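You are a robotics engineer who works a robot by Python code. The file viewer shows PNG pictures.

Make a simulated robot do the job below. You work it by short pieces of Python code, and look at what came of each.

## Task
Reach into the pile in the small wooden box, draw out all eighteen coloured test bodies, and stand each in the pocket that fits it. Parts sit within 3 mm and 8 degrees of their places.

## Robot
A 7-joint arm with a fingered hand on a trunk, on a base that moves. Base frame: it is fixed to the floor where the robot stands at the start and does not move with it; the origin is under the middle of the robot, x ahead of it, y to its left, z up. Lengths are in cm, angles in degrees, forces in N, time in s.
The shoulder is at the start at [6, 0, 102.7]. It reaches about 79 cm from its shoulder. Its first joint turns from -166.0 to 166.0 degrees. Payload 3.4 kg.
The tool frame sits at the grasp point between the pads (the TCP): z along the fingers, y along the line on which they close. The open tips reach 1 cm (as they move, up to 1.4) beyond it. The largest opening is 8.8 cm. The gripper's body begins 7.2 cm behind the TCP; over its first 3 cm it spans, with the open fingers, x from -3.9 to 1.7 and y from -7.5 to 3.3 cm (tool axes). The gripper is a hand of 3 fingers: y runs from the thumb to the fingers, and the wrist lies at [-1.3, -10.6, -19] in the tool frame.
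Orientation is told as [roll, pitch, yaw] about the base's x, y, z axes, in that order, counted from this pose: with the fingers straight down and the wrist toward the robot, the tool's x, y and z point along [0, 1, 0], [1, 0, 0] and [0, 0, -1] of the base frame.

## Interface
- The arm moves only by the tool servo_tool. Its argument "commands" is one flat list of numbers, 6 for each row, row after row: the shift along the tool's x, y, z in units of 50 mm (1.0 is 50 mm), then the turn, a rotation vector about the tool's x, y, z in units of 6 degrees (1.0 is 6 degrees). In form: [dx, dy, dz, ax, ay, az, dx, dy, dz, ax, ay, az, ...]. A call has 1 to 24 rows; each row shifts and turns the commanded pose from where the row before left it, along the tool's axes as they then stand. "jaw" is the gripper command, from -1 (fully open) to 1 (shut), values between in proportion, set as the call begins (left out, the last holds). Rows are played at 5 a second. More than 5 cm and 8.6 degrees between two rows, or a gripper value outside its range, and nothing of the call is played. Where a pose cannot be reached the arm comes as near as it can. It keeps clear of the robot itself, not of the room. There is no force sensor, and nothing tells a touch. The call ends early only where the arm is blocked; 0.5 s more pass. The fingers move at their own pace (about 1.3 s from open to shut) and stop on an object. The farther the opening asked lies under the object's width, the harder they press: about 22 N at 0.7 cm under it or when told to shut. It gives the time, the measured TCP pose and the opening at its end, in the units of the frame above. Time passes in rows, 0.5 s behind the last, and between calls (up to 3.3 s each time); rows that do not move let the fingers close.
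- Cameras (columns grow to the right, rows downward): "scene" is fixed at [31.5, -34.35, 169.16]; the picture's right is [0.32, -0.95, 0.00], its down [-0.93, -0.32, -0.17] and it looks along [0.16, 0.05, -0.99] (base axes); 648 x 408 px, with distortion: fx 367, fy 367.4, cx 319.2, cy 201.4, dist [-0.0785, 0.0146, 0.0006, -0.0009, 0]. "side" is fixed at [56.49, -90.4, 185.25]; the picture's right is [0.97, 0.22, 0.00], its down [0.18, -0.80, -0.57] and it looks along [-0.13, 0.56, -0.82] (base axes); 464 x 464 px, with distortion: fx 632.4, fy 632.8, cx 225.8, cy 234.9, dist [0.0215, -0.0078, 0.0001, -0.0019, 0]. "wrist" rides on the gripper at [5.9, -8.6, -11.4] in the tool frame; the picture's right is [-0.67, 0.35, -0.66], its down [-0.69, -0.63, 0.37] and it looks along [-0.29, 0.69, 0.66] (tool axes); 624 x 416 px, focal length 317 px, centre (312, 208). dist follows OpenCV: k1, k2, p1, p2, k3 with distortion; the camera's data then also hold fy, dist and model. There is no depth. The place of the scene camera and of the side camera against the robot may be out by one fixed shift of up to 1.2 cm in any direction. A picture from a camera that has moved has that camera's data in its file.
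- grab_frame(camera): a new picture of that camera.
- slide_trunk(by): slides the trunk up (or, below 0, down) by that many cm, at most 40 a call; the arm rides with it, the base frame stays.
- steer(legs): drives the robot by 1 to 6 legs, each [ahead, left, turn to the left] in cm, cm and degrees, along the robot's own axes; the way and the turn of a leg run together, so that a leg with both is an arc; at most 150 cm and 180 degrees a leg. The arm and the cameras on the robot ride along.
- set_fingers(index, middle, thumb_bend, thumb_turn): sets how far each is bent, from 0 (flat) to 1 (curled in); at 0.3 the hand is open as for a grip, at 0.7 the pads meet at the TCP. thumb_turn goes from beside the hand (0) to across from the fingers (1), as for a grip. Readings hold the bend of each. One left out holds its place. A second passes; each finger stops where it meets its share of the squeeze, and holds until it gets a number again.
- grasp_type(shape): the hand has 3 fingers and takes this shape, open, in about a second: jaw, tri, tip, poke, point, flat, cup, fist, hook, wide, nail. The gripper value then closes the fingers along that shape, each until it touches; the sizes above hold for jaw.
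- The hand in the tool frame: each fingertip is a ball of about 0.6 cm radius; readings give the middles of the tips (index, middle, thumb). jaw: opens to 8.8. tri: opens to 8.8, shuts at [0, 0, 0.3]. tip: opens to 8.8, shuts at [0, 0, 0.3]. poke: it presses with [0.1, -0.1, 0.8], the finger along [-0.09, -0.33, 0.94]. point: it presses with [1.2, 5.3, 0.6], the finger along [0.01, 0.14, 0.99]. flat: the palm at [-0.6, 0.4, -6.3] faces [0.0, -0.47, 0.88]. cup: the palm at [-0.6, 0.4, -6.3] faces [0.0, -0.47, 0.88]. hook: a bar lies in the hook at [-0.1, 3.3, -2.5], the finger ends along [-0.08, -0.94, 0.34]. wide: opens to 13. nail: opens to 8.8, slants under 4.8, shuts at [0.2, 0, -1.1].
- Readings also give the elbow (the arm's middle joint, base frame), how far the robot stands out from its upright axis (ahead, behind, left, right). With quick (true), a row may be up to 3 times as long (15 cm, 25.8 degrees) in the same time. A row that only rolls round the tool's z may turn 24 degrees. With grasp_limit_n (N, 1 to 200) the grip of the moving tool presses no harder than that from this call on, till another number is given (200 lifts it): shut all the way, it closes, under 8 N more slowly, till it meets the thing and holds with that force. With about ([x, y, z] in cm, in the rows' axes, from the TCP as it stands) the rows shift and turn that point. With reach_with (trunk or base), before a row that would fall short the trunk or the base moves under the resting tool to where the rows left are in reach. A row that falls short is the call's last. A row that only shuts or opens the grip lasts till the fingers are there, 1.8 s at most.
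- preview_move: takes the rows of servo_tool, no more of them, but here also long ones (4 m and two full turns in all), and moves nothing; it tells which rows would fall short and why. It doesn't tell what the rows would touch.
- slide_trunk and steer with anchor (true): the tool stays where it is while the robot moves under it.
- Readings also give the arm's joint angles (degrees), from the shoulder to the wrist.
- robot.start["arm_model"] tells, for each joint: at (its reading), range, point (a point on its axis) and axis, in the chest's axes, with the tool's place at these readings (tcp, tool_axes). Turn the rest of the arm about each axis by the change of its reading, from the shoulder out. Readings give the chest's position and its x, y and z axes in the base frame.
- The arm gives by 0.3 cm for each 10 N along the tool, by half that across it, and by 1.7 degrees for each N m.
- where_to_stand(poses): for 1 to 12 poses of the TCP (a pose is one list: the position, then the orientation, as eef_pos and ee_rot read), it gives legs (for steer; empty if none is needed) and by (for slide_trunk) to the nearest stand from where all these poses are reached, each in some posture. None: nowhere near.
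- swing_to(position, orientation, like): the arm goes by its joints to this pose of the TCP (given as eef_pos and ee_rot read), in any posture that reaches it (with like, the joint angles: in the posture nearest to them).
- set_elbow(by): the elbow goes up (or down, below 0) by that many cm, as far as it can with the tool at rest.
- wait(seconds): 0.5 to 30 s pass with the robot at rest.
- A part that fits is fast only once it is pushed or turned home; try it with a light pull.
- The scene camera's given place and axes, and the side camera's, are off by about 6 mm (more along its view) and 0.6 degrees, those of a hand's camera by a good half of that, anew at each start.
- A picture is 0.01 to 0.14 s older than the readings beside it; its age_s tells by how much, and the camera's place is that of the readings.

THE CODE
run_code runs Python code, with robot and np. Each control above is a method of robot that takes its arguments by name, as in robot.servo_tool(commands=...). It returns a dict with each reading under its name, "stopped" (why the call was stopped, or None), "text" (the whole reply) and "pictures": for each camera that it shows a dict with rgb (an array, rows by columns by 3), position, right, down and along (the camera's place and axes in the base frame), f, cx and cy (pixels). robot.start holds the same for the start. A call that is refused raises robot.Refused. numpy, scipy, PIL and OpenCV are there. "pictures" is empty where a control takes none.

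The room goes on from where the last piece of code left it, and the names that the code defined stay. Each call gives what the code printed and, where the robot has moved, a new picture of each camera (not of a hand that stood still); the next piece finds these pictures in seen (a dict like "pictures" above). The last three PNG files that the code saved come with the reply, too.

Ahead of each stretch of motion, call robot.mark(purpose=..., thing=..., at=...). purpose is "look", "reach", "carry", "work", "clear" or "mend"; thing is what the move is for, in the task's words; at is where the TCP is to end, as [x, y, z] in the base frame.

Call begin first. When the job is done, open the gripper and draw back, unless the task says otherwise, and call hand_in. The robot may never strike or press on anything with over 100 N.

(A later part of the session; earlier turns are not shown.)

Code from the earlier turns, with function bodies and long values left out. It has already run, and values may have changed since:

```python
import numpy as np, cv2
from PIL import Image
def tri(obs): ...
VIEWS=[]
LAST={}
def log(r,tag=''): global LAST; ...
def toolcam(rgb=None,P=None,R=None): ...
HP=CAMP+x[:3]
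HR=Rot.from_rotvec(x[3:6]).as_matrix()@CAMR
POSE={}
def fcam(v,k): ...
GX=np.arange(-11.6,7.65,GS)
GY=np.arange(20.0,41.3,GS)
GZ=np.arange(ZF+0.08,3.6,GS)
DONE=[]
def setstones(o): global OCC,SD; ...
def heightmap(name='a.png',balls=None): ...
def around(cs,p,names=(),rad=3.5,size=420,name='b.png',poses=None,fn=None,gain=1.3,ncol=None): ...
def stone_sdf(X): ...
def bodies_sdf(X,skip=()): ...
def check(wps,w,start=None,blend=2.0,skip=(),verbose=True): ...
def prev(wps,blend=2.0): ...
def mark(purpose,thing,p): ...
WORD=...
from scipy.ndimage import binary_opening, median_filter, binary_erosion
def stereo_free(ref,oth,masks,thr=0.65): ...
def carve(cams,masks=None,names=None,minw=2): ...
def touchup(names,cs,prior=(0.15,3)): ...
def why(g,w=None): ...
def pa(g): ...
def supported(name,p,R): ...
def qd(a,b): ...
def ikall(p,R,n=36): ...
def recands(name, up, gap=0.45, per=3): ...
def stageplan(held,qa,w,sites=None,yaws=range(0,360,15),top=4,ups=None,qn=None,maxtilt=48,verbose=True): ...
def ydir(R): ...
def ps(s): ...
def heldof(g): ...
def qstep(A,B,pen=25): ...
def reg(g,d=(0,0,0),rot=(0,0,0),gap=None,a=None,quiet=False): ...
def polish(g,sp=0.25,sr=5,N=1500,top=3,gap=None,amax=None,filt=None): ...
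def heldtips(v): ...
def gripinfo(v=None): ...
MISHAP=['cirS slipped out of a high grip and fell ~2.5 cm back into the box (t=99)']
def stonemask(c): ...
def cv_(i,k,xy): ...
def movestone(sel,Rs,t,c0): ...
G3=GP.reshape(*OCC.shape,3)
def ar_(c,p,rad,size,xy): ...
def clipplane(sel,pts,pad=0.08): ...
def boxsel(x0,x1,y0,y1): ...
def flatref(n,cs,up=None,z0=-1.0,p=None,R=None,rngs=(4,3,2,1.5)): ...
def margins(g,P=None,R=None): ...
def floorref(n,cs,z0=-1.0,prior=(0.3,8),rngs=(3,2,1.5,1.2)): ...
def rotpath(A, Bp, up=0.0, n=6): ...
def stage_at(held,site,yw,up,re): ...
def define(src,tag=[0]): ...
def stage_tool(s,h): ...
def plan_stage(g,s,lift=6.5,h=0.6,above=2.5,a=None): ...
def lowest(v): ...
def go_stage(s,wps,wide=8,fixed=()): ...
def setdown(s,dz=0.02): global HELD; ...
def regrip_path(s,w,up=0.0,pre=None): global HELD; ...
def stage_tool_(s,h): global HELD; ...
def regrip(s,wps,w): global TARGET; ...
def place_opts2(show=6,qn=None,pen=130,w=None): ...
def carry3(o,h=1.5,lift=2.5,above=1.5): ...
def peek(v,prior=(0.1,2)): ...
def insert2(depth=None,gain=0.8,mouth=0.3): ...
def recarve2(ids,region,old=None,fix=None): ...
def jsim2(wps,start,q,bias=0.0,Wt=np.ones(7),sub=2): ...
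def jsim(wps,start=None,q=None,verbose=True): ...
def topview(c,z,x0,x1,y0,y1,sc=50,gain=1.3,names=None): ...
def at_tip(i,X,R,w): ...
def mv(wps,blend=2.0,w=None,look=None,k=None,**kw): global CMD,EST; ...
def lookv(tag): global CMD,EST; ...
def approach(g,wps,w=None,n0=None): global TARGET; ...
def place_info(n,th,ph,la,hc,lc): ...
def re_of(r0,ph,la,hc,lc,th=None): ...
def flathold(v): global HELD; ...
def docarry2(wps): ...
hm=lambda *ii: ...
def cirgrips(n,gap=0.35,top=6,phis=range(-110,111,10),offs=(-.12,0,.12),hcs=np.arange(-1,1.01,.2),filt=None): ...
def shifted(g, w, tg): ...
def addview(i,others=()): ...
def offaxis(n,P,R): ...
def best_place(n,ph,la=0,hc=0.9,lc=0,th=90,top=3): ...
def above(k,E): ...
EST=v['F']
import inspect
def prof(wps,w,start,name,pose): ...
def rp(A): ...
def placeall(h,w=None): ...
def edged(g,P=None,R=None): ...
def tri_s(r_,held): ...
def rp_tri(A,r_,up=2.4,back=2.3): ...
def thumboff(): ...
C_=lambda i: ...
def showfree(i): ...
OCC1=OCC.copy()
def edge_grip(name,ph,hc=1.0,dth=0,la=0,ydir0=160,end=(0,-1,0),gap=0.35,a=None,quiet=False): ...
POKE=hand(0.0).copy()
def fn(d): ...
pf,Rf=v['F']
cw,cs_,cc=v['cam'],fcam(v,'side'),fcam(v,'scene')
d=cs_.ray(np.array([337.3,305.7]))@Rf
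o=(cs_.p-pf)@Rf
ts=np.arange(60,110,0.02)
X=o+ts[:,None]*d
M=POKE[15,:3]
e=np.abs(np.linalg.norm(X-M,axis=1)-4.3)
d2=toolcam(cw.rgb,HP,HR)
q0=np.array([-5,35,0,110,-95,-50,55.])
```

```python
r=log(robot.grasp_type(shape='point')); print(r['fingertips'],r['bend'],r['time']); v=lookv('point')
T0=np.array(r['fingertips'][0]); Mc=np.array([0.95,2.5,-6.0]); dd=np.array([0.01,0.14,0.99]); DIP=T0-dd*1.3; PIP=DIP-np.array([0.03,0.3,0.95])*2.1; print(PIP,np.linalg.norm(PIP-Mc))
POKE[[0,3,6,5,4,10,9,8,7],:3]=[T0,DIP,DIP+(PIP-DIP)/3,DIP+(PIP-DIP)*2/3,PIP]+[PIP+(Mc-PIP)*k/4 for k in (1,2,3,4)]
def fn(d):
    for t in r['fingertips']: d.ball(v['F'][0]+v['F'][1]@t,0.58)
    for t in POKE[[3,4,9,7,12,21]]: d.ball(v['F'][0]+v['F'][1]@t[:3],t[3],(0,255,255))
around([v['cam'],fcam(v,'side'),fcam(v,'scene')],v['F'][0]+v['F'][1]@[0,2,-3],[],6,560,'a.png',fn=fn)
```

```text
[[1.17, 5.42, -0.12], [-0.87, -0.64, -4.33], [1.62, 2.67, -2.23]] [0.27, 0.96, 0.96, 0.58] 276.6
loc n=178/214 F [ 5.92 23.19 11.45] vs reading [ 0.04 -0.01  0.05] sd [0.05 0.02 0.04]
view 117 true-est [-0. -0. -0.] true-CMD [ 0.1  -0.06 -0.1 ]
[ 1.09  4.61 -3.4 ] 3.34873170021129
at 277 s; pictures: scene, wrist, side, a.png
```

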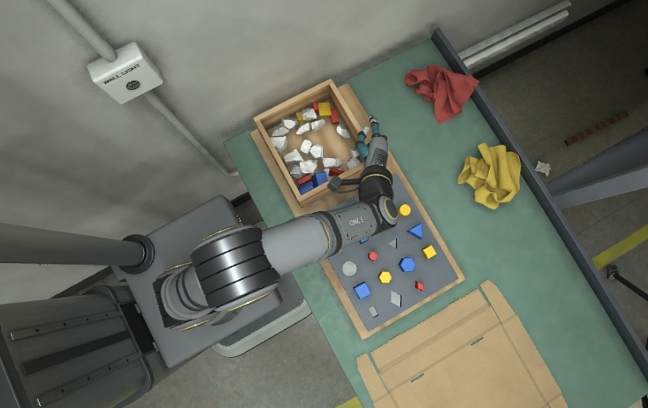

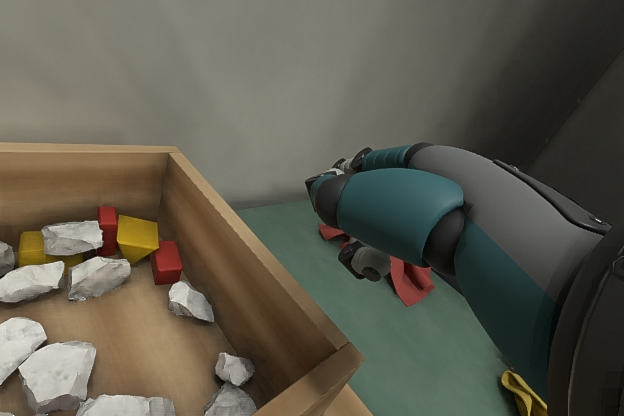

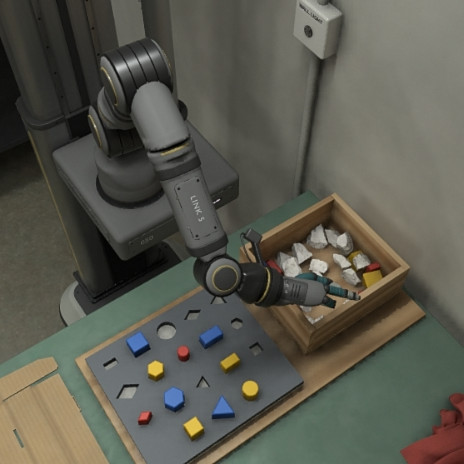

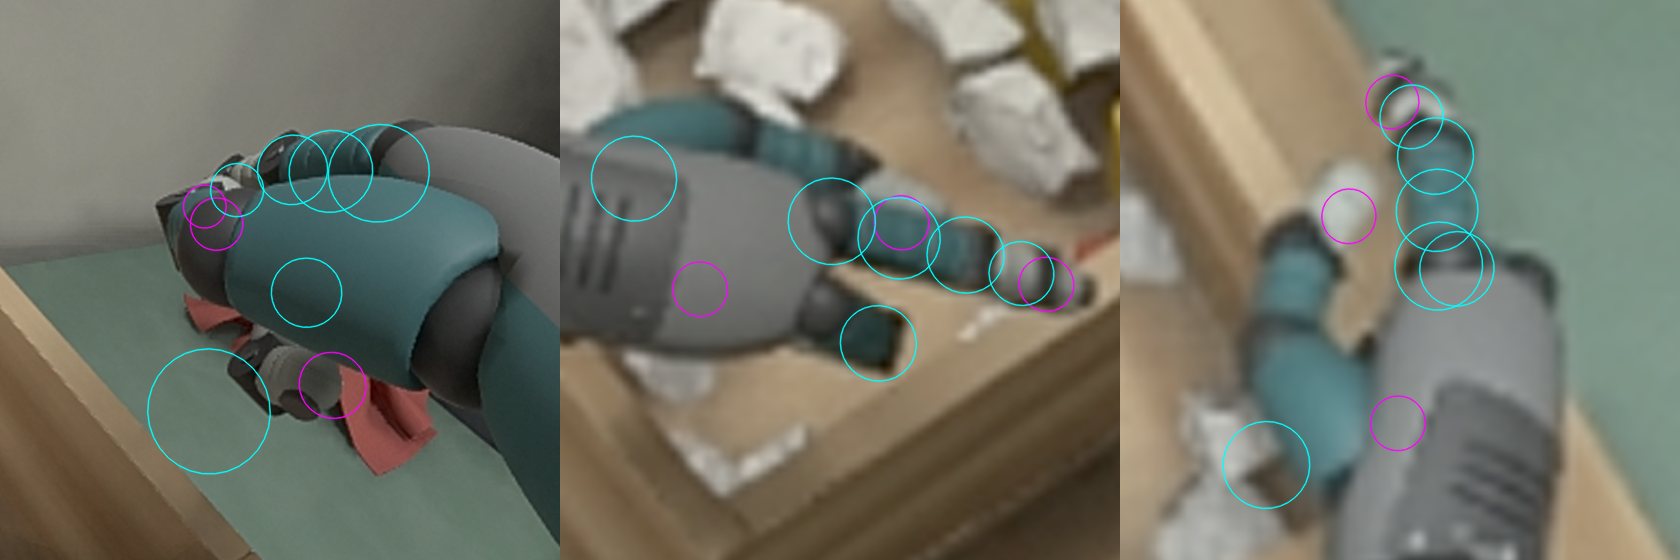

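```python
POKE[[1,11,14,13,12],:3]=[(-0.87,-0.64,-4.33),(-0.9,0.0,-3.2),(-0.93,0.9,-2.7),(-0.98,1.8,-2.5),(-1.05,2.6,-2.6)]
POKE[[2,20,19,23,22,21],:3]=[(1.62,2.67,-2.23),(1.8,1.8,-2.15),(1.9,0.9,-2.3),(1.8,0.0,-2.9),(1.6,-0.7,-3.6),(1.3,-1.3,-4.5)]
POKE[24:28,:3]=[(-0.2,-1.0,-6.9),(0.2,-1.2,-6.2),(0.6,-1.2,-5.6),(1.0,-1.2,-5.0)]
define(inspect.getsource(Rpoke).replace('POKE[7,:3]','POKE[4,:3]'))
q0=np.array([-5,35,0,110,-95,-50,55.])
print('C start'); pbest([(1.8,37.35,1.0),(1.8,37.35,3)],range(30,151,15),range(-20,21,10),range(-25,25,5),q0=q0,top=4)
print('C end'); pbest([(1.8,32.5,0.3)],range(30,151,15),range(-20,21,10),range(-10,31,10),q0=q0,need=1.0)
print('triM'); pbest([(5.65,40.5,1.95),(5.65,40.5,4),(4.85,37.6,1.95)],range(0,151,15),range(-30,11,5),range(-30,6,5),q0=q0,top=6,need=0.45);
```

```text
C start
clr 0.54 [60, 0, -25] cost -146 [-14, 37, -3, 113, -91, -39, 61]
clr 0.53 [75, 0, -25] cost -145 [-12, 42, -3, 105, -101, -46, 54]
clr 0.56 [45, 0, -25] cost -142 [-18, 33, -3, 119, -82, -33, 68]
clr 0.58 [30, 0, -25] cost -137 [-22, 30, -4, 122, -75, -25, 78]
C end
clr 1.15 [75, -10, -10] cost -277 [-14, 31, -4, 115, -106, -31, 49]
clr 1.63 [75, 0, -10] cost -272 [-13, 36, -4, 106, -123, -39, 70]
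clr 1.01 [60, 0, -10] cost -268 [-15, 32, -4, 113, -116, -31, 78]
triM
clr 0.50 [60, -10, -25] cost -108 [-20, 40, -5, 108, -78, -36, 49]
clr 0.60 [60, -10, -20] cost -105 [-23, 38, -6, 108, -84, -31, 55]
clr 0.46 [45, -5, -25] cost -102 [-24, 37, -6, 111, -78, -30, 68]
clr 0.56 [60, -10, -15] cost -99 [-27, 36, -8, 107, -92, -26, 63]
clr 0.48 [60, -15, -20] cost -99 [-24, 37, -6, 111, -72, -30, 40]
clr 0.47 [75, -20, -15] cost -97 [-26, 36, -7, 107, -83, -28, 33]
at 277 s; pictures: none, as the robot has not moved
```

```python
Ra=Rpoke(62,(0,-22)); Rb_=Rpoke(68,(0,-14)); Rm=Rpoke(58,(-10,-21))
for x in (1.5,1.8,2.1):
    for y in (37.1,37.3,37.5):
        zs=np.arange(-0.3,2.5,0.05); X=np.c_[0*zs+x,0*zs+y,zs]; c=np.minimum(stone_sdf(X),bodies_sdf(X[None],())[0])-0.58; bad=zs[c<0.05]; print((x,y),'zmin %.2f'%(bad.max()+0.05 if len(bad) else -0.3),end='; ')
    print()
for X in [(1.8,37.3,0.75),(1.8,37.0,2),(1.8,36.6,3.5)]: pwhy(X,Ra)
Xa=np.array([1.8,37.3,0.75]); up=-Ra@np.array([0.02,0.24,0.97])
wps=[(ptip(Xa+up*9+[0,0,1],Ra),Ra),(ptip(Xa+up*3.0,Ra),Ra,2.0)]; check(wps,0); jsim(wps); prev(wps); print(EST[0]+EST[1]@POKE[0,:3],Xa+up*9)
```

```text
(1.5, 37.1) zmin 1.60; (1.5, 37.3) zmin 2.50; (1.5, 37.5) zmin 2.50; 
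(1.8, 37.1) zmin 1.55; (1.8, 37.3) zmin 2.50; (1.8, 37.5) zmin 2.50; 
(2.1, 37.1) zmin 1.45; (2.1, 37.3) zmin 2.50; (2.1, 37.5) zmin 2.50; 
[ 1.8  37.3   0.75]  static tip 1.17 rest 2.21@58; bodies tip 0.70 rest 0.31@3; stones tip -0.11 rest 0.15@3;
[ 1.8 37.   2. ]  static tip 2.42 rest 2.96@46; bodies tip 0.44 rest 1.00@3; stones tip 0.21 rest 0.68@3;
[ 1.8 36.6  3.5]  static tip 3.92 rest 3.71@16; bodies tip 1.34 rest 3.80@68; stones tip 0.94 rest 2.36@3;
{'static': '3.72@44/45 s16', 'bodies': '1.54@44/45 s0', 'stones': '1.30@44/45 s0'}
jsim step 7 travel [19, 14, 8, 3, 38, 11, 18] end [-9, 32, 2, 113, -104, -37, 69] margin 31 |q6|min 37 arm clr 2.0 elbow [-22.  14.  44.]
every row is in reach
[ 9.69 26.53 13.77] [ 1.78 33.94  9.09]
at 277 s; pictures: scene, wrist, side
```

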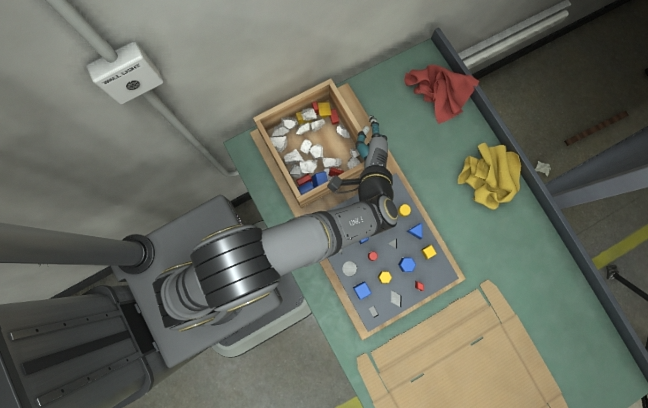

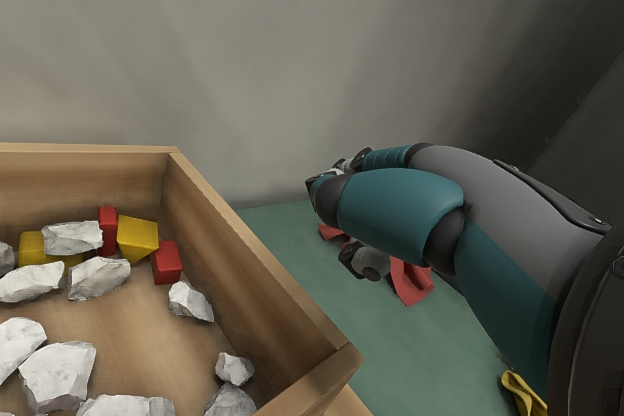

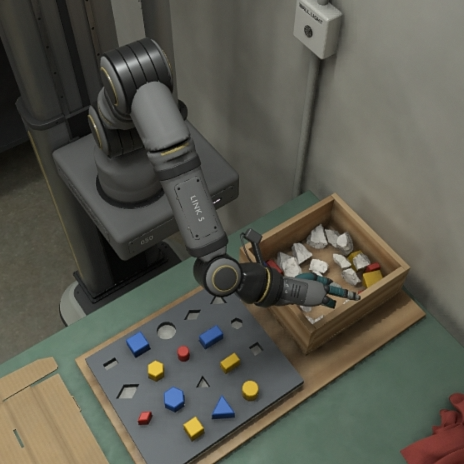

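```python
mark('reach','the pile (stone in front of the yellow triangle)',ptip(Xa,Ra))
v=mv(wps,look='pre stone'); TIP=lambda:EST[0]+EST[1]@np.array(LAST['fingertips'][0]); print(TIP(),LAST['fingertips'])
def pshow(v,Xs,p=None,rad=5,name='a.png',names=None):
    def fn(d):
        d.ball(TIP(),0.58)
        for X in Xs: d.ball(np.array(X,float),0.58,(0,255,255))
    around([v['cam'],fcam(v,'side'),fcam(v,'scene')],np.array(p if p is not None else Xs[0],float),[n for n in POSE if n not in DONE] if names is None else names,rad,540,name,fn=fn)
pshow(v,[Xa],names=['triM','sqS','recS','rhM'])
```

```text
rows 9 t 279.0 at [ 0.07 31.09  2.57] err [-0.11  0.15 -0.15] deg 0.34 w 0.0 q [-4, 32, 8, 113, -106, -35, 69]
loc n=54/55 F [ 0.02 31.05  2.57] vs reading [-0.03 -0.03  0.02] sd [0.03 0.09 0.04]
view 118 true-est [-0.16  0.12 -0.15] true-CMD [-0.13  0.1  -0.19]
[ 1.5  36.25  3.23] [[1.23, 5.3, 0.02], [-0.82, -0.64, -4.74], [1.51, 2.64, -2.27]]
at 279 s; pictures: scene, wrist, side, a.png
```

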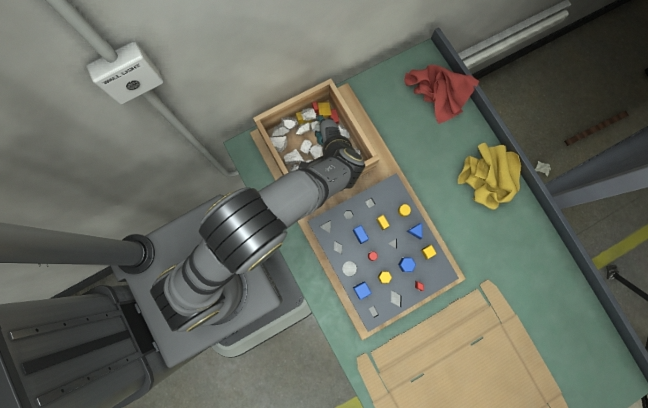

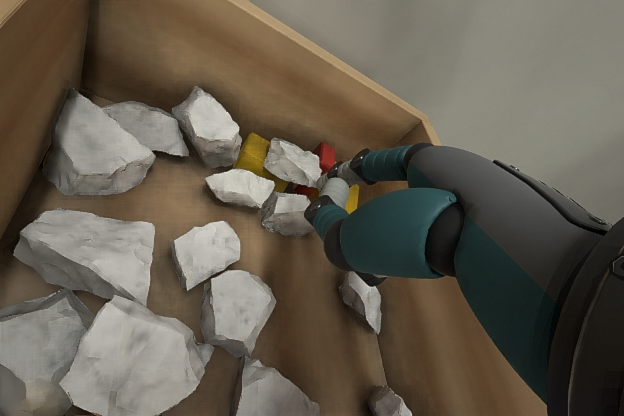

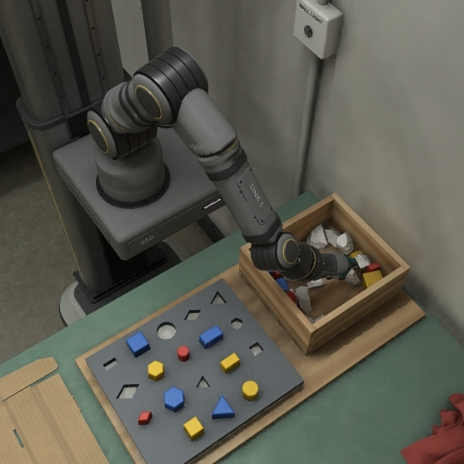

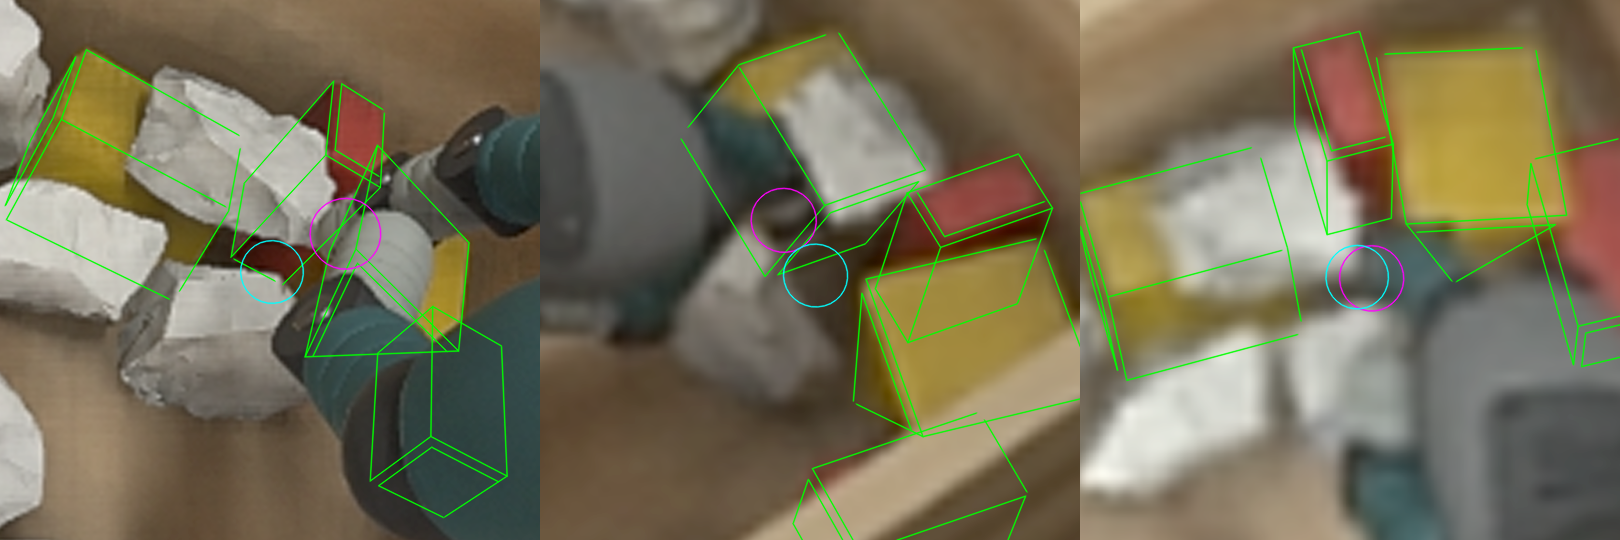

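```python
POKE[0,:3]=(1.2,5.34,-0.03); upm=-Rm@np.array([0.02,0.24,0.97]); Xm=np.array([5.7,40.48,1.95])
w1=[(ptip((1.8,36.95,1.9),Ra),Ra,1.3),(ptip((1.85,37.3,0.8),Ra),Ra,0.7)]
w2=[(ptip((1.95,36.0,0.55),Ra),Ra,0.9),(ptip((2.15,32.8,0.4),Rb_),Rb_,1.2),(ptip((2.3,33.3,2.6),Rb_),Rb_,2.0),(ptip((4,36.5,4.8),Rm),Rm,3.0),(ptip(Xm+upm*2.2+[0,0.35,0],Rm),Rm,2.0)]
check(w1+w2,0,blend=0.3); jsim(w1+w2)
mv(w1,blend=0.3); print(TIP(),LAST['fingertips'][0])
mark('work','the pile (stone in front of the yellow triangle)',ptip((2.15,32.8,0.4),Rb_)); mv(w2[:2],blend=0.3); print(TIP(),LAST['fingertips'][0])
mark('reach',WORD['triM'],ptip(Xm,Rm)); v=mv(w2[2:],blend=1.0,look='pre hook triM'); print(TIP(),LAST['fingertips'][0]); pshow(v,[Xm],p=(4,36,1),rad=7,names=['triM','sqS','recS','rhM'])
```

```text
{'static': '0.54@64/65 s0', 'bodies': '0.21@14/65 s3', 'stones': '-0.99@22/65 s0'}
jsim step 16 travel [16, 17, 19, 15, 50, 17, 32] end [-12, 33, 7, 111, -89, -25, 57] margin 32 |q6|min 25 arm clr 2.0 elbow [-22.  15.  43.]
rows 4 t 280.2 at [ 0.43 32.06  0.03] err [ 0.12 -0.04 -0.05] deg 0.26 w 0.0 q [-4, 37, 9, 111, -103, -32, 65]
[ 1.86 37.22  0.78] [1.15, 5.27, -0.02]
rows 5 t 281.7 at [ 1.46 27.33  0.38] err [ 0.2  -0.07  0.01] deg 0.24 w 8.08 q [-5, 36, 4, 108, -119, -36, 70]
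[ 2.12 32.65  0.33] [1.17, 5.19, 0.04]
rows 6 t 283.4 at [ 3.57 34.81  2.99] err [ 0.04 -0.16 -0.11] deg 0.03 w 8.08 q [-5, 34, 14, 110, -92, -23, 58]
loc n=120/138 F [ 3.51 34.73  3.06] vs reading [-0.03 -0.07 -0.  ] sd [0.03 0.03 0.02]
view 119 true-est [-0.01 -0.24 -0.03] true-CMD [-0.02 -0.23 -0.04]
[ 5.24 39.73  3.91] [1.23, 5.22, -0.01]
at 283 s; pictures: scene, wrist, side, a.png
```

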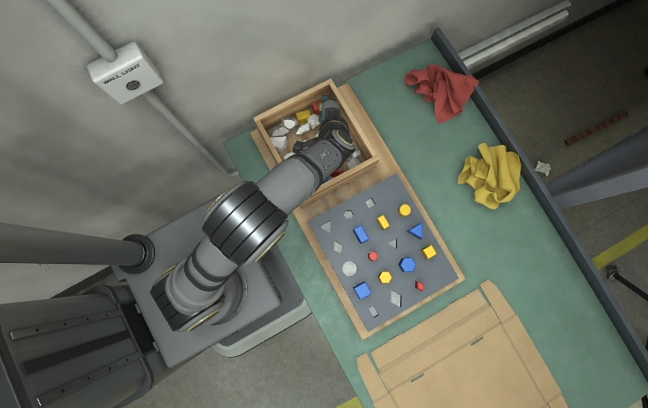

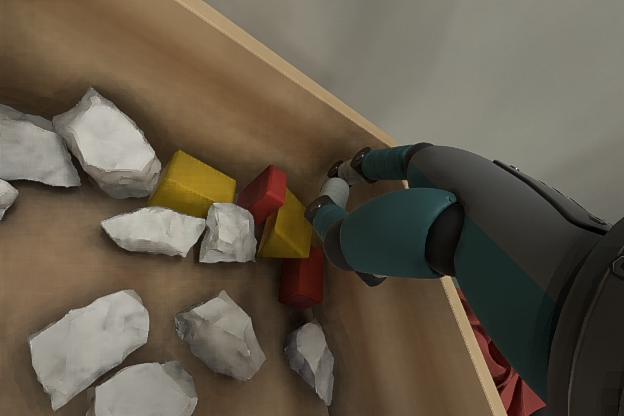

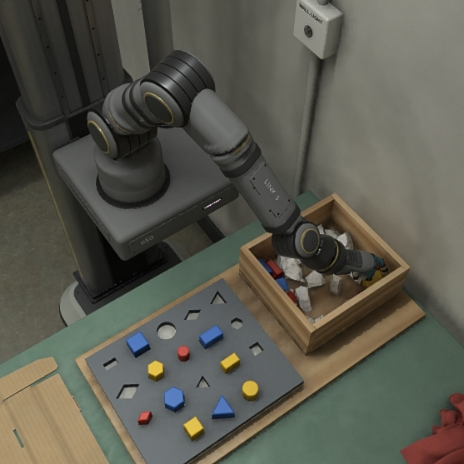

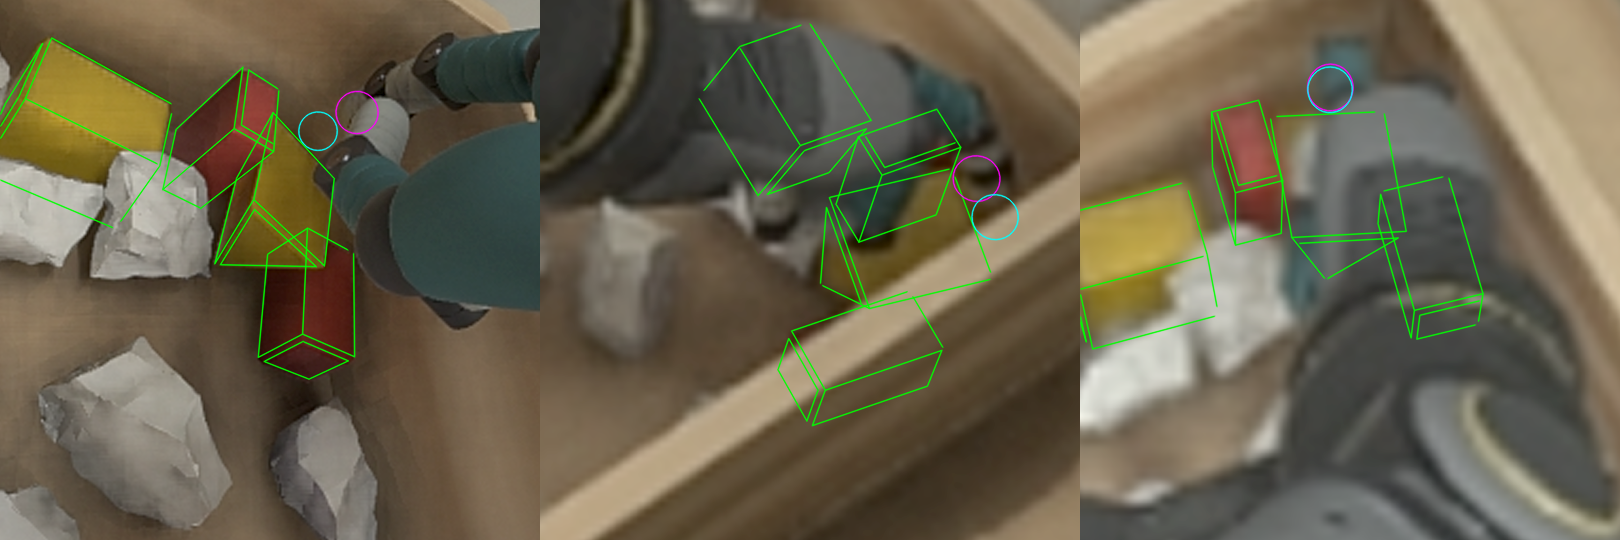

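```python
MISHAP.append('stone on rhM slid off onto box floor during raking (harmless)')
touchup(['triM','sqS','recS'],[v['cam']],prior=(0.08,2)); flatref('rhM',[v['cam'],fcam(v,'scene')]+[C_(102),C_(92)][:0])
ims=[topview(c,0.6,-6,8,28,42,sc=38,gain=1.5) for c in (v['cam'],fcam(v,'side'),fcam(v,'scene'))]
Image.fromarray(np.hstack(ims)).save('a.png')
```

```text
triM [ 0.01 -0.05 -0.04] 1.7 [(167, 247)] zmin -1.03
sqS [ 0.05 -0.05 -0.07] 0.3 [(111, 191)] zmin -1.07
recS [ 0.07  0.03 -0.14] 1.2 [(142, 191)] zmin -1.16
rhM [-0.77 39.24 -0.05] moved [-0.09 -0.09  0.04] axis [ 0.98 -0.2  -0.  ] [(106, 205), (71, 205)]
at 283 s; pictures: a.png
```

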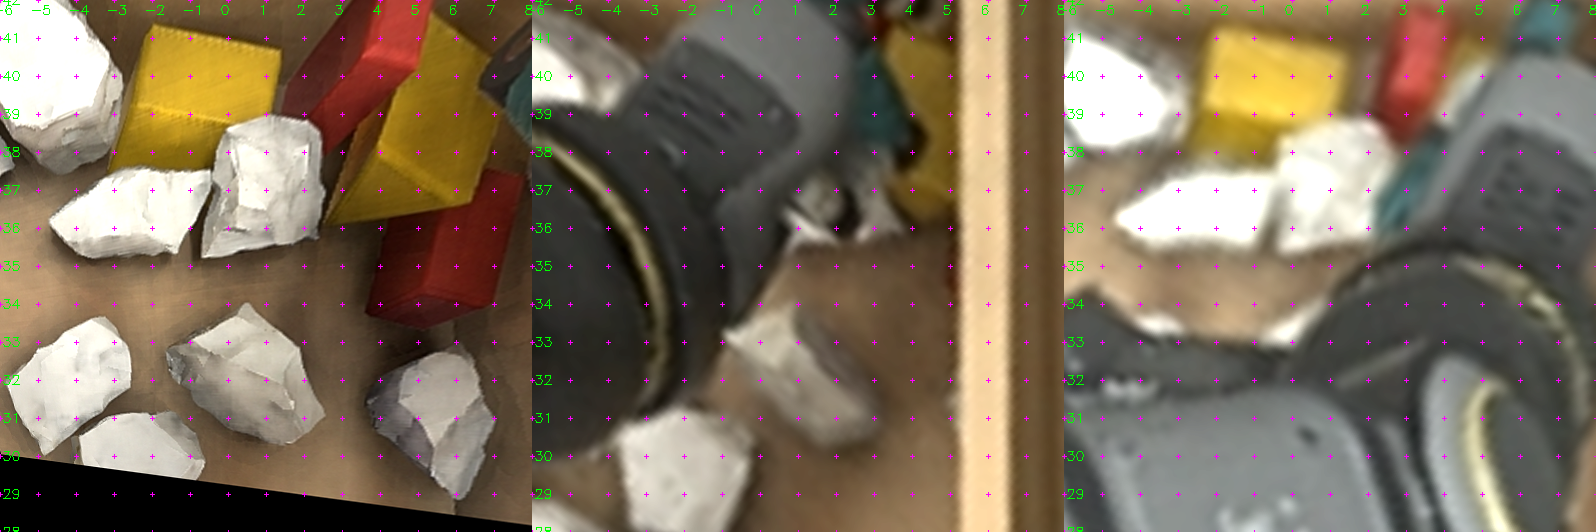

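```python
floorref('recS',[v['cam'],C_(102),C_(92)]); floorref('triM',[v['cam'],C_(102),C_(92)]); flatref('sqS',[v['cam'],C_(102),C_(92)])
new=carve([v['cam'],fcam(v,'side'),fcam(v,'scene')],[None]*3,minw=0); ch=boxsel(-1.6,3.4,29.8,41.2)
o=(OCC1&~boxsel(-0.6,3.4,34,41.2)&~(boxsel(-1,3.4,37.5,41.2)))|(new&((boxsel(-0.6,2.9,35,39.0)&(G3[...,2]<1.8))|(boxsel(-1,3,30.3,34.2)&(G3[...,2]<1.2)))); setstones(binary_opening(o,np.ones((3,3,3)))); heightmap('b.png')
Re=Rpoke(64,(-4,-22))
for X in [(1.1,39.45,3.5),(1.1,39.5,1.62),(1.2,38.2,1.58),(1.4,37.2,0.7),(1.5,36,0.4)]: pwhy(X,Re)
```

```text
recS [ 2.89 39.82  0.81] moved [-0.1  -0.12  0.16] 1.4 [-0.01 -0.01  1.  ] [(127, 191), (103, 193), (95, 187)]
triM [ 4.63 38.44  0.75] moved [-0.01  0.02  0.03] 1.7 [-0.73 -0.68  0.  ] [(136, 247), (156, 244), (142, 247)]
sqS [ 6.23 35.84 -0.09] moved [-0.03  0.04  0.05] axis [-0.23 -0.97  0.  ] [(99, 191), (131, 189), (145, 193)]
[ 1.1  39.45  3.5 ]  static tip 1.15 rest 1.40@3; bodies tip 0.78 rest 1.73@3; stones tip 1.61 rest 2.61@20;
[ 1.1  39.5   1.62]  static tip 1.10 rest 1.35@3; bodies tip 0.14 rest 0.35@3; stones tip 0.52 rest 0.75@20;
[ 1.2  38.2   1.58]  static tip 2.00 rest 2.65@3; bodies tip 0.18 rest 0.66@3; stones tip -0.62 rest 0.40@3;
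[ 1.4 37.2  0.7]  static tip 1.12 rest 1.64@58; bodies tip 0.50 rest 0.76@3; stones tip -1.26 rest -0.48@3;
[ 1.5 36.   0.4]  static tip 0.82 rest 0.73@46; bodies tip 1.41 rest 1.35@3; stones tip -0.73 rest -0.72@3;
at 283 s; pictures: b.png
```

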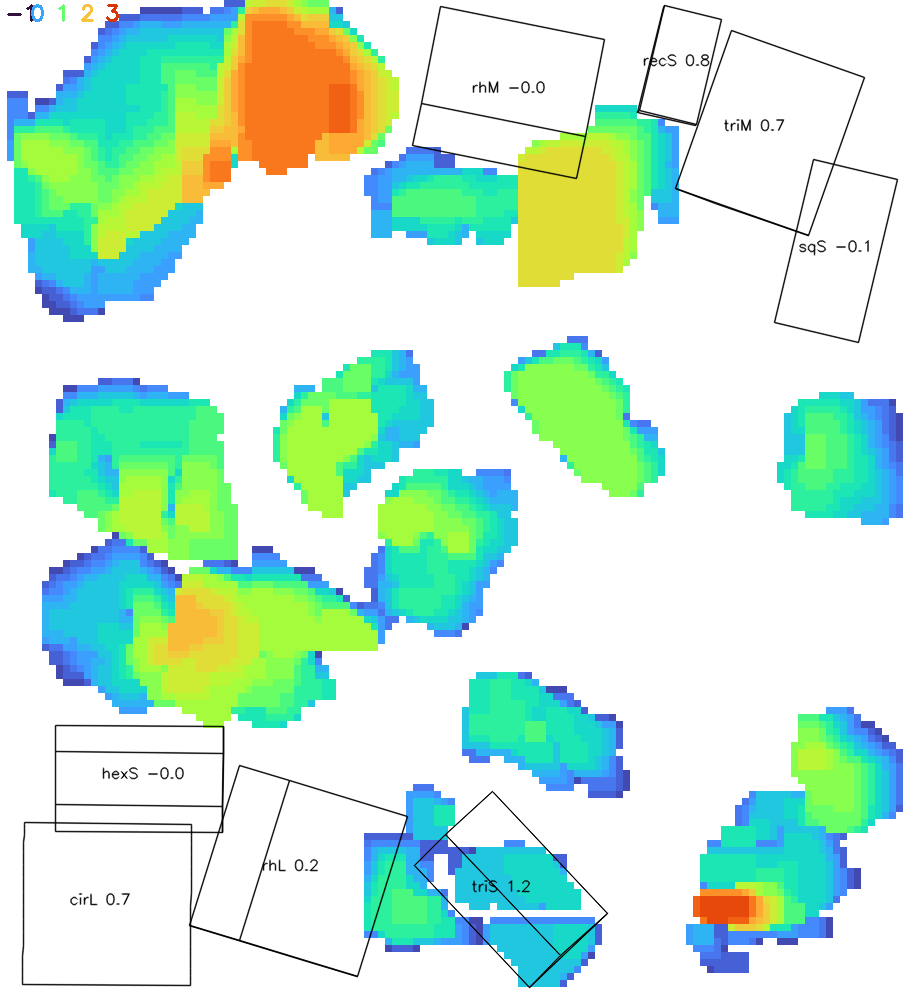

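```python
mark('reach','the pile (stone on the yellow rhombus)',ptip((1.0,38.4,1.4),Re))
wps=[(ptip((3,39.0,4.2),Re),Re,1.5),(ptip((1.0,38.2,3.0),Re),Re,1.5)]; check(wps,0,blend=1); v=mv(wps,blend=1,look='pre stone'); print(TIP())
Z0=np.zeros(v['cam'].rgb.shape[:2],np.uint8); stereo_free(C_(119),[v['cam']],[Z0]); stereo_free(v['cam'],[C_(119)],[Z0])
Image.fromarray(np.hstack([showfree(119),showfree(len(VIEWS)-1)])).save('a.png')
new=carve([v['cam'],C_(119)],[None]*2,minw=0); setstones(binary_opening(OCC&(new|~boxsel(-1,3.2,30,39.2)),np.ones((3,3,3))))
h=np.where(OCC.any(2),GZ[len(GZ)-1-OCC[:,:,::-1].argmax(2)],-9)
for y in np.arange(39,35,-0.45): print('%.1f'%y,[round(float(h[np.abs(GX-x).argmin(),np.abs(GY-y).argmin()]),1) for x in np.arange(-0.4,2.9,0.45)])
```

```text
{'static': '0.86@0/20 s0', 'bodies': '0.36@15/20 s0', 'stones': '0.60@19/20 s0'}
rows 4 t 284.7 at [-0.15 33.12  1.98] err [ 0.18  0.14 -0.05] deg 0.21 w 8.08 q [-2, 33, 13, 116, -95, -30, 54]
loc n=40/54 F [-0.26 33.07  2.02] vs reading [-0.03 -0.02 -0.01] sd [0.02 0.16 0.05]
view 120 true-est [ 0.06  0.09 -0.01] true-CMD [ 0.06  0.02 -0.02]
[ 0.98 38.2   2.94]
39.0 [-9.0, -9.0, -9.0, -9.0, -9.0, -9.0, -9.0, -9.0]
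38.5 [-9.0, -9.0, -9.0, -9.0, 0.9, 0.3, -9.0, -9.0]
38.1 [-9.0, 1.3, 1.3, 1.2, 0.7, 0.3, 0.4, -9.0]
37.6 [1.6, 1.5, 1.5, 1.3, 0.7, 1.0, 0.6, -0.0]
37.2 [1.8, 1.6, 1.6, 0.6, 1.6, 1.3, 0.4, -0.2]
36.7 [1.8, 1.8, 1.0, 1.8, 1.8, 1.2, -0.2, -0.2]
36.3 [1.6, 1.5, 1.0, 1.8, 1.8, -9.0, -9.0, -9.0]
35.8 [0.6, 1.2, 1.0, 1.8, 0.7, -9.0, -9.0, -9.0]
35.4 [-9.0, -9.0, -9.0, -9.0, -9.0, -9.0, -9.0, -9.0]
at 285 s; pictures: scene, wrist, side, a.png
```

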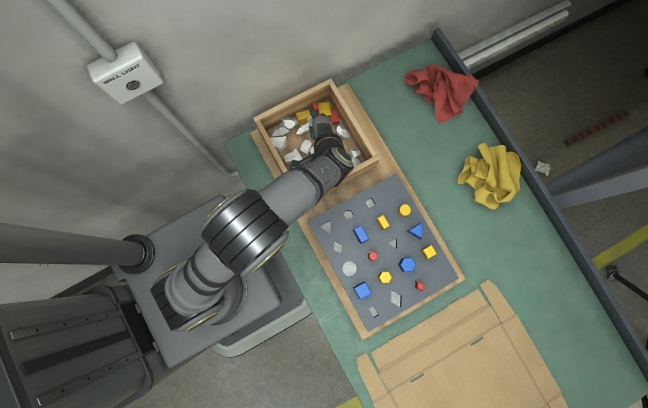

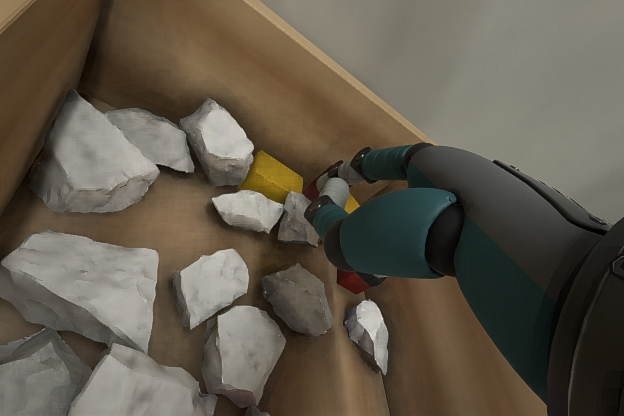

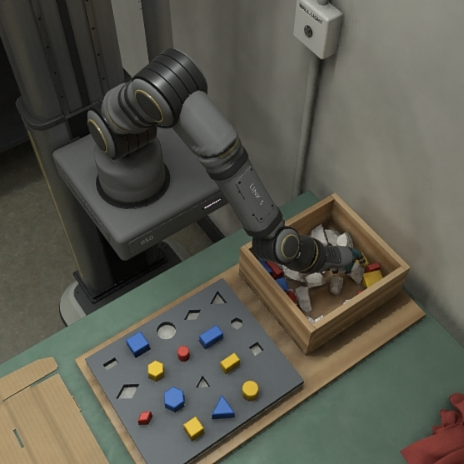

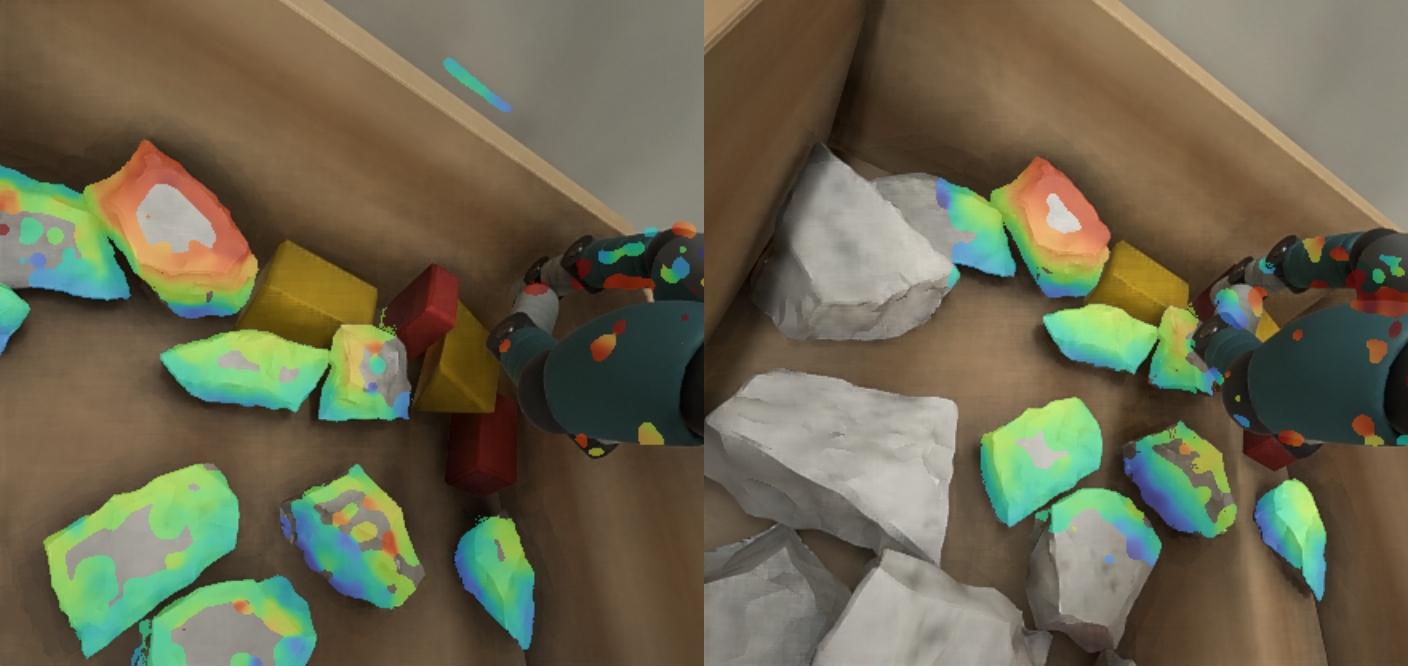

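```python
Rb_=Rpoke(68,(0,-14))
w1=[(ptip((0.75,38.95,2.3),Re),Re,1.0),(ptip((0.75,39.0,1.62),Re),Re,0.7)]
w2=[(ptip((0.8,37.9,1.55),Re),Re,0.9),(ptip((0.9,36.9,0.95),Re),Re,1.0),(ptip((1.1,35.5,0.6),Re),Re,1.2),(ptip((1.5,33.2,0.45),Rb_),Rb_,1.2)]
w3=[(ptip((1.6,33.8,2.6),Rb_),Rb_,2.0),(ptip((3.6,36.5,4.8),Rm),Rm,3.0),(ptip(Xm+upm*1.8+[0,0.35,0],Rm),Rm,2.0)]
check(w1+w2+w3,0,blend=0.3)
mv(w1,blend=0.3); print(TIP())
mark('work','the pile (stone on the yellow rhombus)',w2[-1][0]); mv(w2,blend=0.3); print(TIP())
mark('reach',WORD['triM'],ptip(Xm,Rm)); v=mv(w3,blend=1.0,look='pre hook triM'); print(TIP(),LAST['fingertips'][0]); pshow(v,[Xm],p=(4,36,1),rad=7,names=['triM','sqS','recS','rhM'])
```

```text
{'static': '0.40@69/70 s0', 'bodies': '0.06@16/70 s0', 'stones': '-0.74@28/70 s0'}
rows 3 t 285.8 at [-0.37 33.86  0.72] err [0.21 0.08 0.07] deg 0.21 w 8.08 q [-2, 35, 14, 116, -91, -29, 50]
[ 0.67 38.91  1.58]
rows 7 t 287.9 at [ 0.85 28.08  0.41] err [0.25 0.27 0.13] deg 0.60 w 0.0 q [-4, 35, 4, 111, -114, -35, 65]
[ 1.74 33.44  0.73]
rows 6 t 289.9 at [ 3.58 35.21  2.85] err [-0.01  0.1   0.12] deg 0.39 w 8.05 q [-5, 35, 15, 110, -93, -22, 58]
loc n=110/125 F [ 3.43 35.12  2.8 ] vs reading [-0.08 -0.1  -0.04] sd [0.04 0.03 0.02]
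view 121 true-est [-0.15  0.01  0.08] true-CMD [-0.05  0.12  0.13]
[ 5.27 40.07  3.56] [1.11, 5.22, 0.05]
at 290 s; pictures: scene, wrist, side, a.png
```

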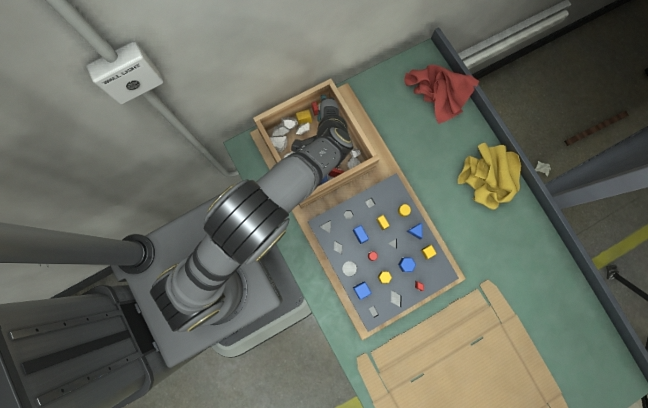

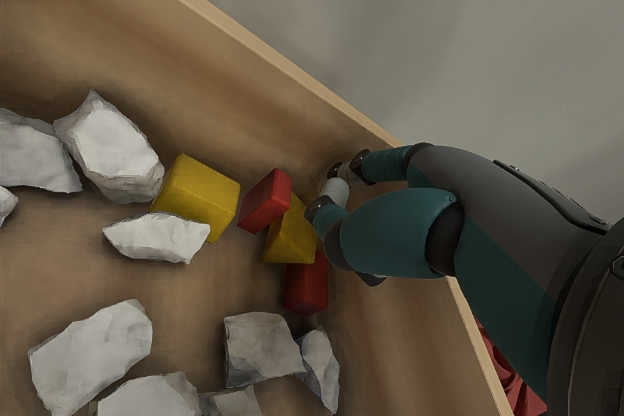

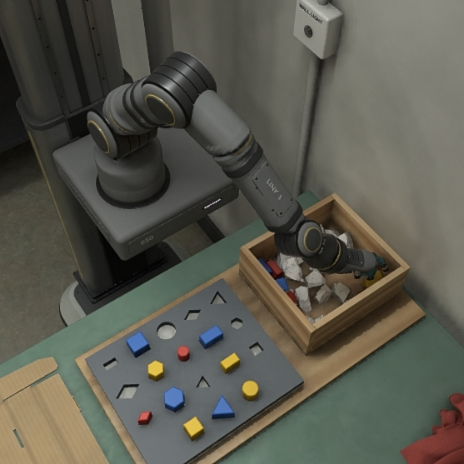

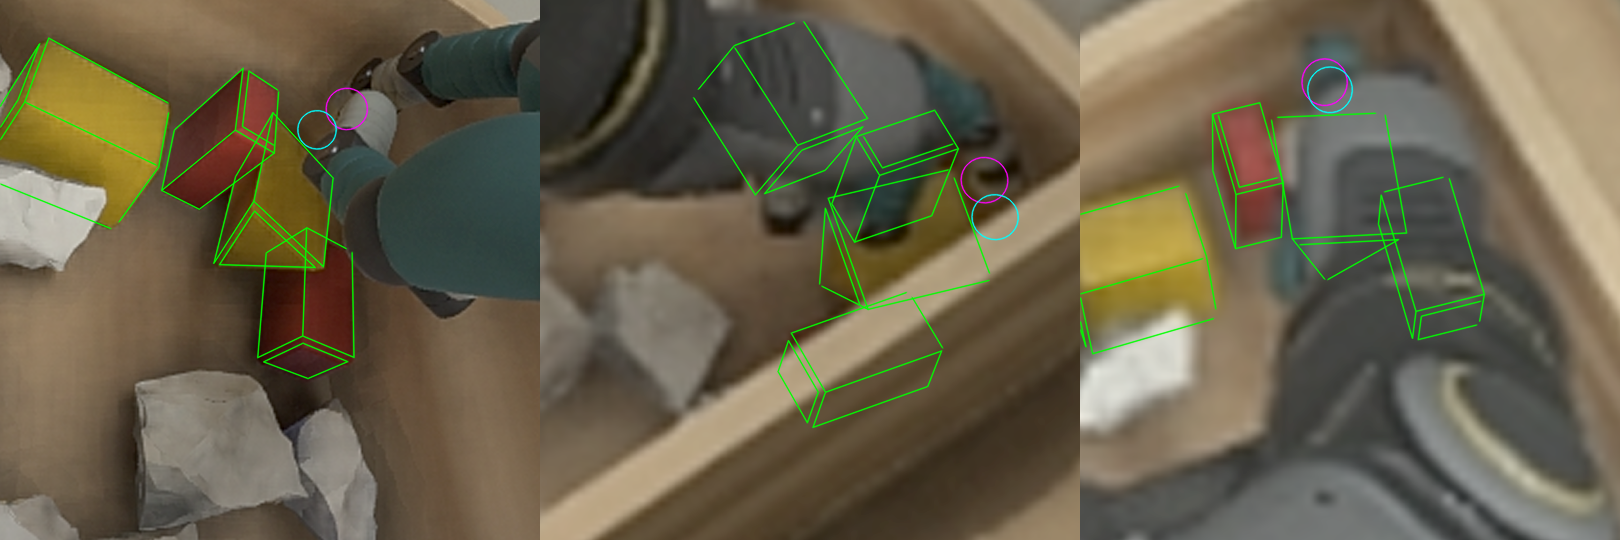

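```python
Z0=np.zeros(v['cam'].rgb.shape[:2],np.uint8); new=carve([v['cam'],fcam(v,'side')],[None]*2,minw=0)
o=(OCC1&~boxsel(-0.6,3.4,34,41.2)&~(boxsel(-1,3.4,37.5,41.2))&new)|(new&((boxsel(1.0,5.2,29.5,33.4)&(G3[...,2]<1.6))|(boxsel(-0.5,3.5,26.5,30.5)&(G3[...,2]<1.2)))); setstones(binary_opening(o,np.ones((3,3,3)))); heightmap('b.png')
PM=POSE['triM']
for dy in (0.0,1.0,1.5,2.0):
    POSE['triM']=(PM[0]+np.array([-0.27,-0.96,0])*dy,PM[1]); print(dy)
    for ph,hc in ((52,1.0),(55,1.1)):
        h=edge_grip('triM',ph,hc=hc); why(h)
POSE['triM']=PM; Image.fromarray(np.hstack([topview(c,0.6,-6,8,26,42,sc=38,gain=1.5) for c in (v['cam'],fcam(v,'side'))])).save('a.png')
```

```text
0.0
G [90.  52.   0.   1.  -0.1] w2.62 ang [0. 0. 0.] axial [1.48 0.38 1.09] margin +x-x+z-z [0.4 0.4 0.3 0.3] clr [-0.71 -0.45 -0.96] dz0.00 tips z [0.05 0.87 1.46]
   static -0.71 back 0.0 sphere 0 [-0.42 37.86 -1.13];   bodies -0.45 back 0.0 sphere 0 [-0.42 37.86 -1.13];   self 0.64 back 0.0 sphere 13 [ 1.92 37.26  3.06];   stones -0.96 back 0.0 sphere 3 [-0.91 37.18 -0.04]; a [-0.23 -0.27  0.94]
G [90.  55.   0.   1.1 -0.1] w2.62 ang [0. 0. 1.] axial [1.6  0.46 1.2 ] margin +x-x+z-z [0.4 0.4 0.3 0.3] clr [-0.65 -0.51 -1.03] dz0.00 tips z [0.08 0.84 1.46]
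   static -0.65 back 0.0 sphere 0 [-0.48 37.75 -1.07];   bodies -0.51 back 0.0 sphere 0 [-0.48 37.75 -1.07];   self 0.68 back 0.0 sphere 13 [ 1.92 37.3   3.1 ];   stones -1.03 back 0.0 sphere 3 [-0.96 37.12  0.06]; a [-0.22 -0.24  0.94]
1.0
G [90.  52.   0.   1.  -0.1] w2.62 ang [0. 0. 0.] axial [1.48 0.38 1.09] margin +x-x+z-z [0.4 0.4 0.3 0.3] clr [-0.71  0.18 -0.89] dz0.00 tips z [0.05 0.87 1.46]
   static -0.71 back 0.0 sphere 0 [-0.69 36.9  -1.13];   bodies 0.18 back 0.0 sphere 0 [-0.69 36.9  -1.13];   self 0.64 back 0.0 sphere 13 [ 1.65 36.3   3.06];   stones -0.89 back 1.2 sphere 0 [-0.96 36.58 -0.01]; a [-0.23 -0.27  0.94]
G [90.  55.   0.   1.1 -0.1] w2.62 ang [0. 0. 1.] axial [1.6  0.46 1.2 ] margin +x-x+z-z [0.4 0.4 0.3 0.3] clr [-0.65  0.29 -0.87] dz0.00 tips z [0.08 0.84 1.46]
   static -0.65 back 0.0 sphere 0 [-0.75 36.79 -1.07];   bodies 0.29 back 0.0 sphere 0 [-0.75 36.79 -1.07];   self 0.68 back 0.0 sphere 13 [ 1.65 36.34  3.1 ];   stones -0.87 back 1.2 sphere 0 [-1.01 36.5   0.06]; a [-0.22 -0.24  0.94]
1.5
G [90.  52.   0.   1.  -0.1] w2.62 ang [0. 0. 0.] axial [1.48 0.38 1.09] margin +x-x+z-z [0.4 0.4 0.3 0.3] clr [-0.71  0.67 -0.67] dz0.00 tips z [0.05 0.87 1.46]
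   static -0.71 back 0.0 sphere 0 [-0.82 36.42 -1.13];   bodies 0.67 back 0.0 sphere 0 [-0.82 36.42 -1.13];   self 0.64 back 0.0 sphere 13 [ 1.51 35.82  3.06];   stones -0.67 back 1.2 sphere 0 [-1.09 36.1  -0.01]; a [-0.23 -0.27  0.94]
G [90.  55.   0.   1.1 -0.1] w2.62 ang [0. 0. 1.] axial [1.6  0.46 1.2 ] margin +x-x+z-z [0.4 0.4 0.3 0.3] clr [-0.65  0.79 -0.63] dz0.00 tips z [0.08 0.84 1.46]
   static -0.65 back 0.0 sphere 0 [-0.88 36.31 -1.07];   bodies 0.79 back 0.0 sphere 0 [-0.88 36.31 -1.07];   self 0.68 back 0.0 sphere 13 [ 1.51 35.86  3.1 ];   stones -0.63 back 1.2 sphere 0 [-1.15 36.02  0.06]; a [-0.22 -0.24  0.94]
2.0
G [90.  52.   0.   1.  -0.1] w2.62 ang [0. 0. 0.] axial [1.48 0.38 1.09] margin +x-x+z-z [0.4 0.4 0.3 0.3] clr [-0.71  1.17 -0.63] dz0.00 tips z [0.05 0.87 1.46]
   static -0.71 back 0.0 sphere 0 [-0.96 35.94 -1.13];   bodies 1.17 back 0.0 sphere 0 [-0.96 35.94 -1.13];   self 0.64 back 0.0 sphere 13 [ 1.38 35.34  3.06];   stones -0.63 back 0.0 sphere 19 [ 2.01 32.83  1.49]; a [-0.23 -0.27  0.94]
G [90.  55.   0.   1.1 -0.1] w2.62 ang [0. 0. 1.] axial [1.6  0.46 1.2 ] margin +x-x+z-z [0.4 0.4 0.3 0.3] clr [-0.65  1.29 -0.6 ] dz0.00 tips z [0.08 0.84 1.46]
   static -0.65 back 0.0 sphere 0 [-1.02 35.83 -1.07];   bodies 1.29 back 0.0 sphere 0 [-1.02 35.83 -1.07];   self 0.68 back 0.0 sphere 13 [ 1.38 35.38  3.1 ];   stones -0.60 back 0.0 sphere 19 [ 1.95 32.8   1.64]; a [-0.22 -0.24  0.94]
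at 290 s; pictures: b.png, a.png
```

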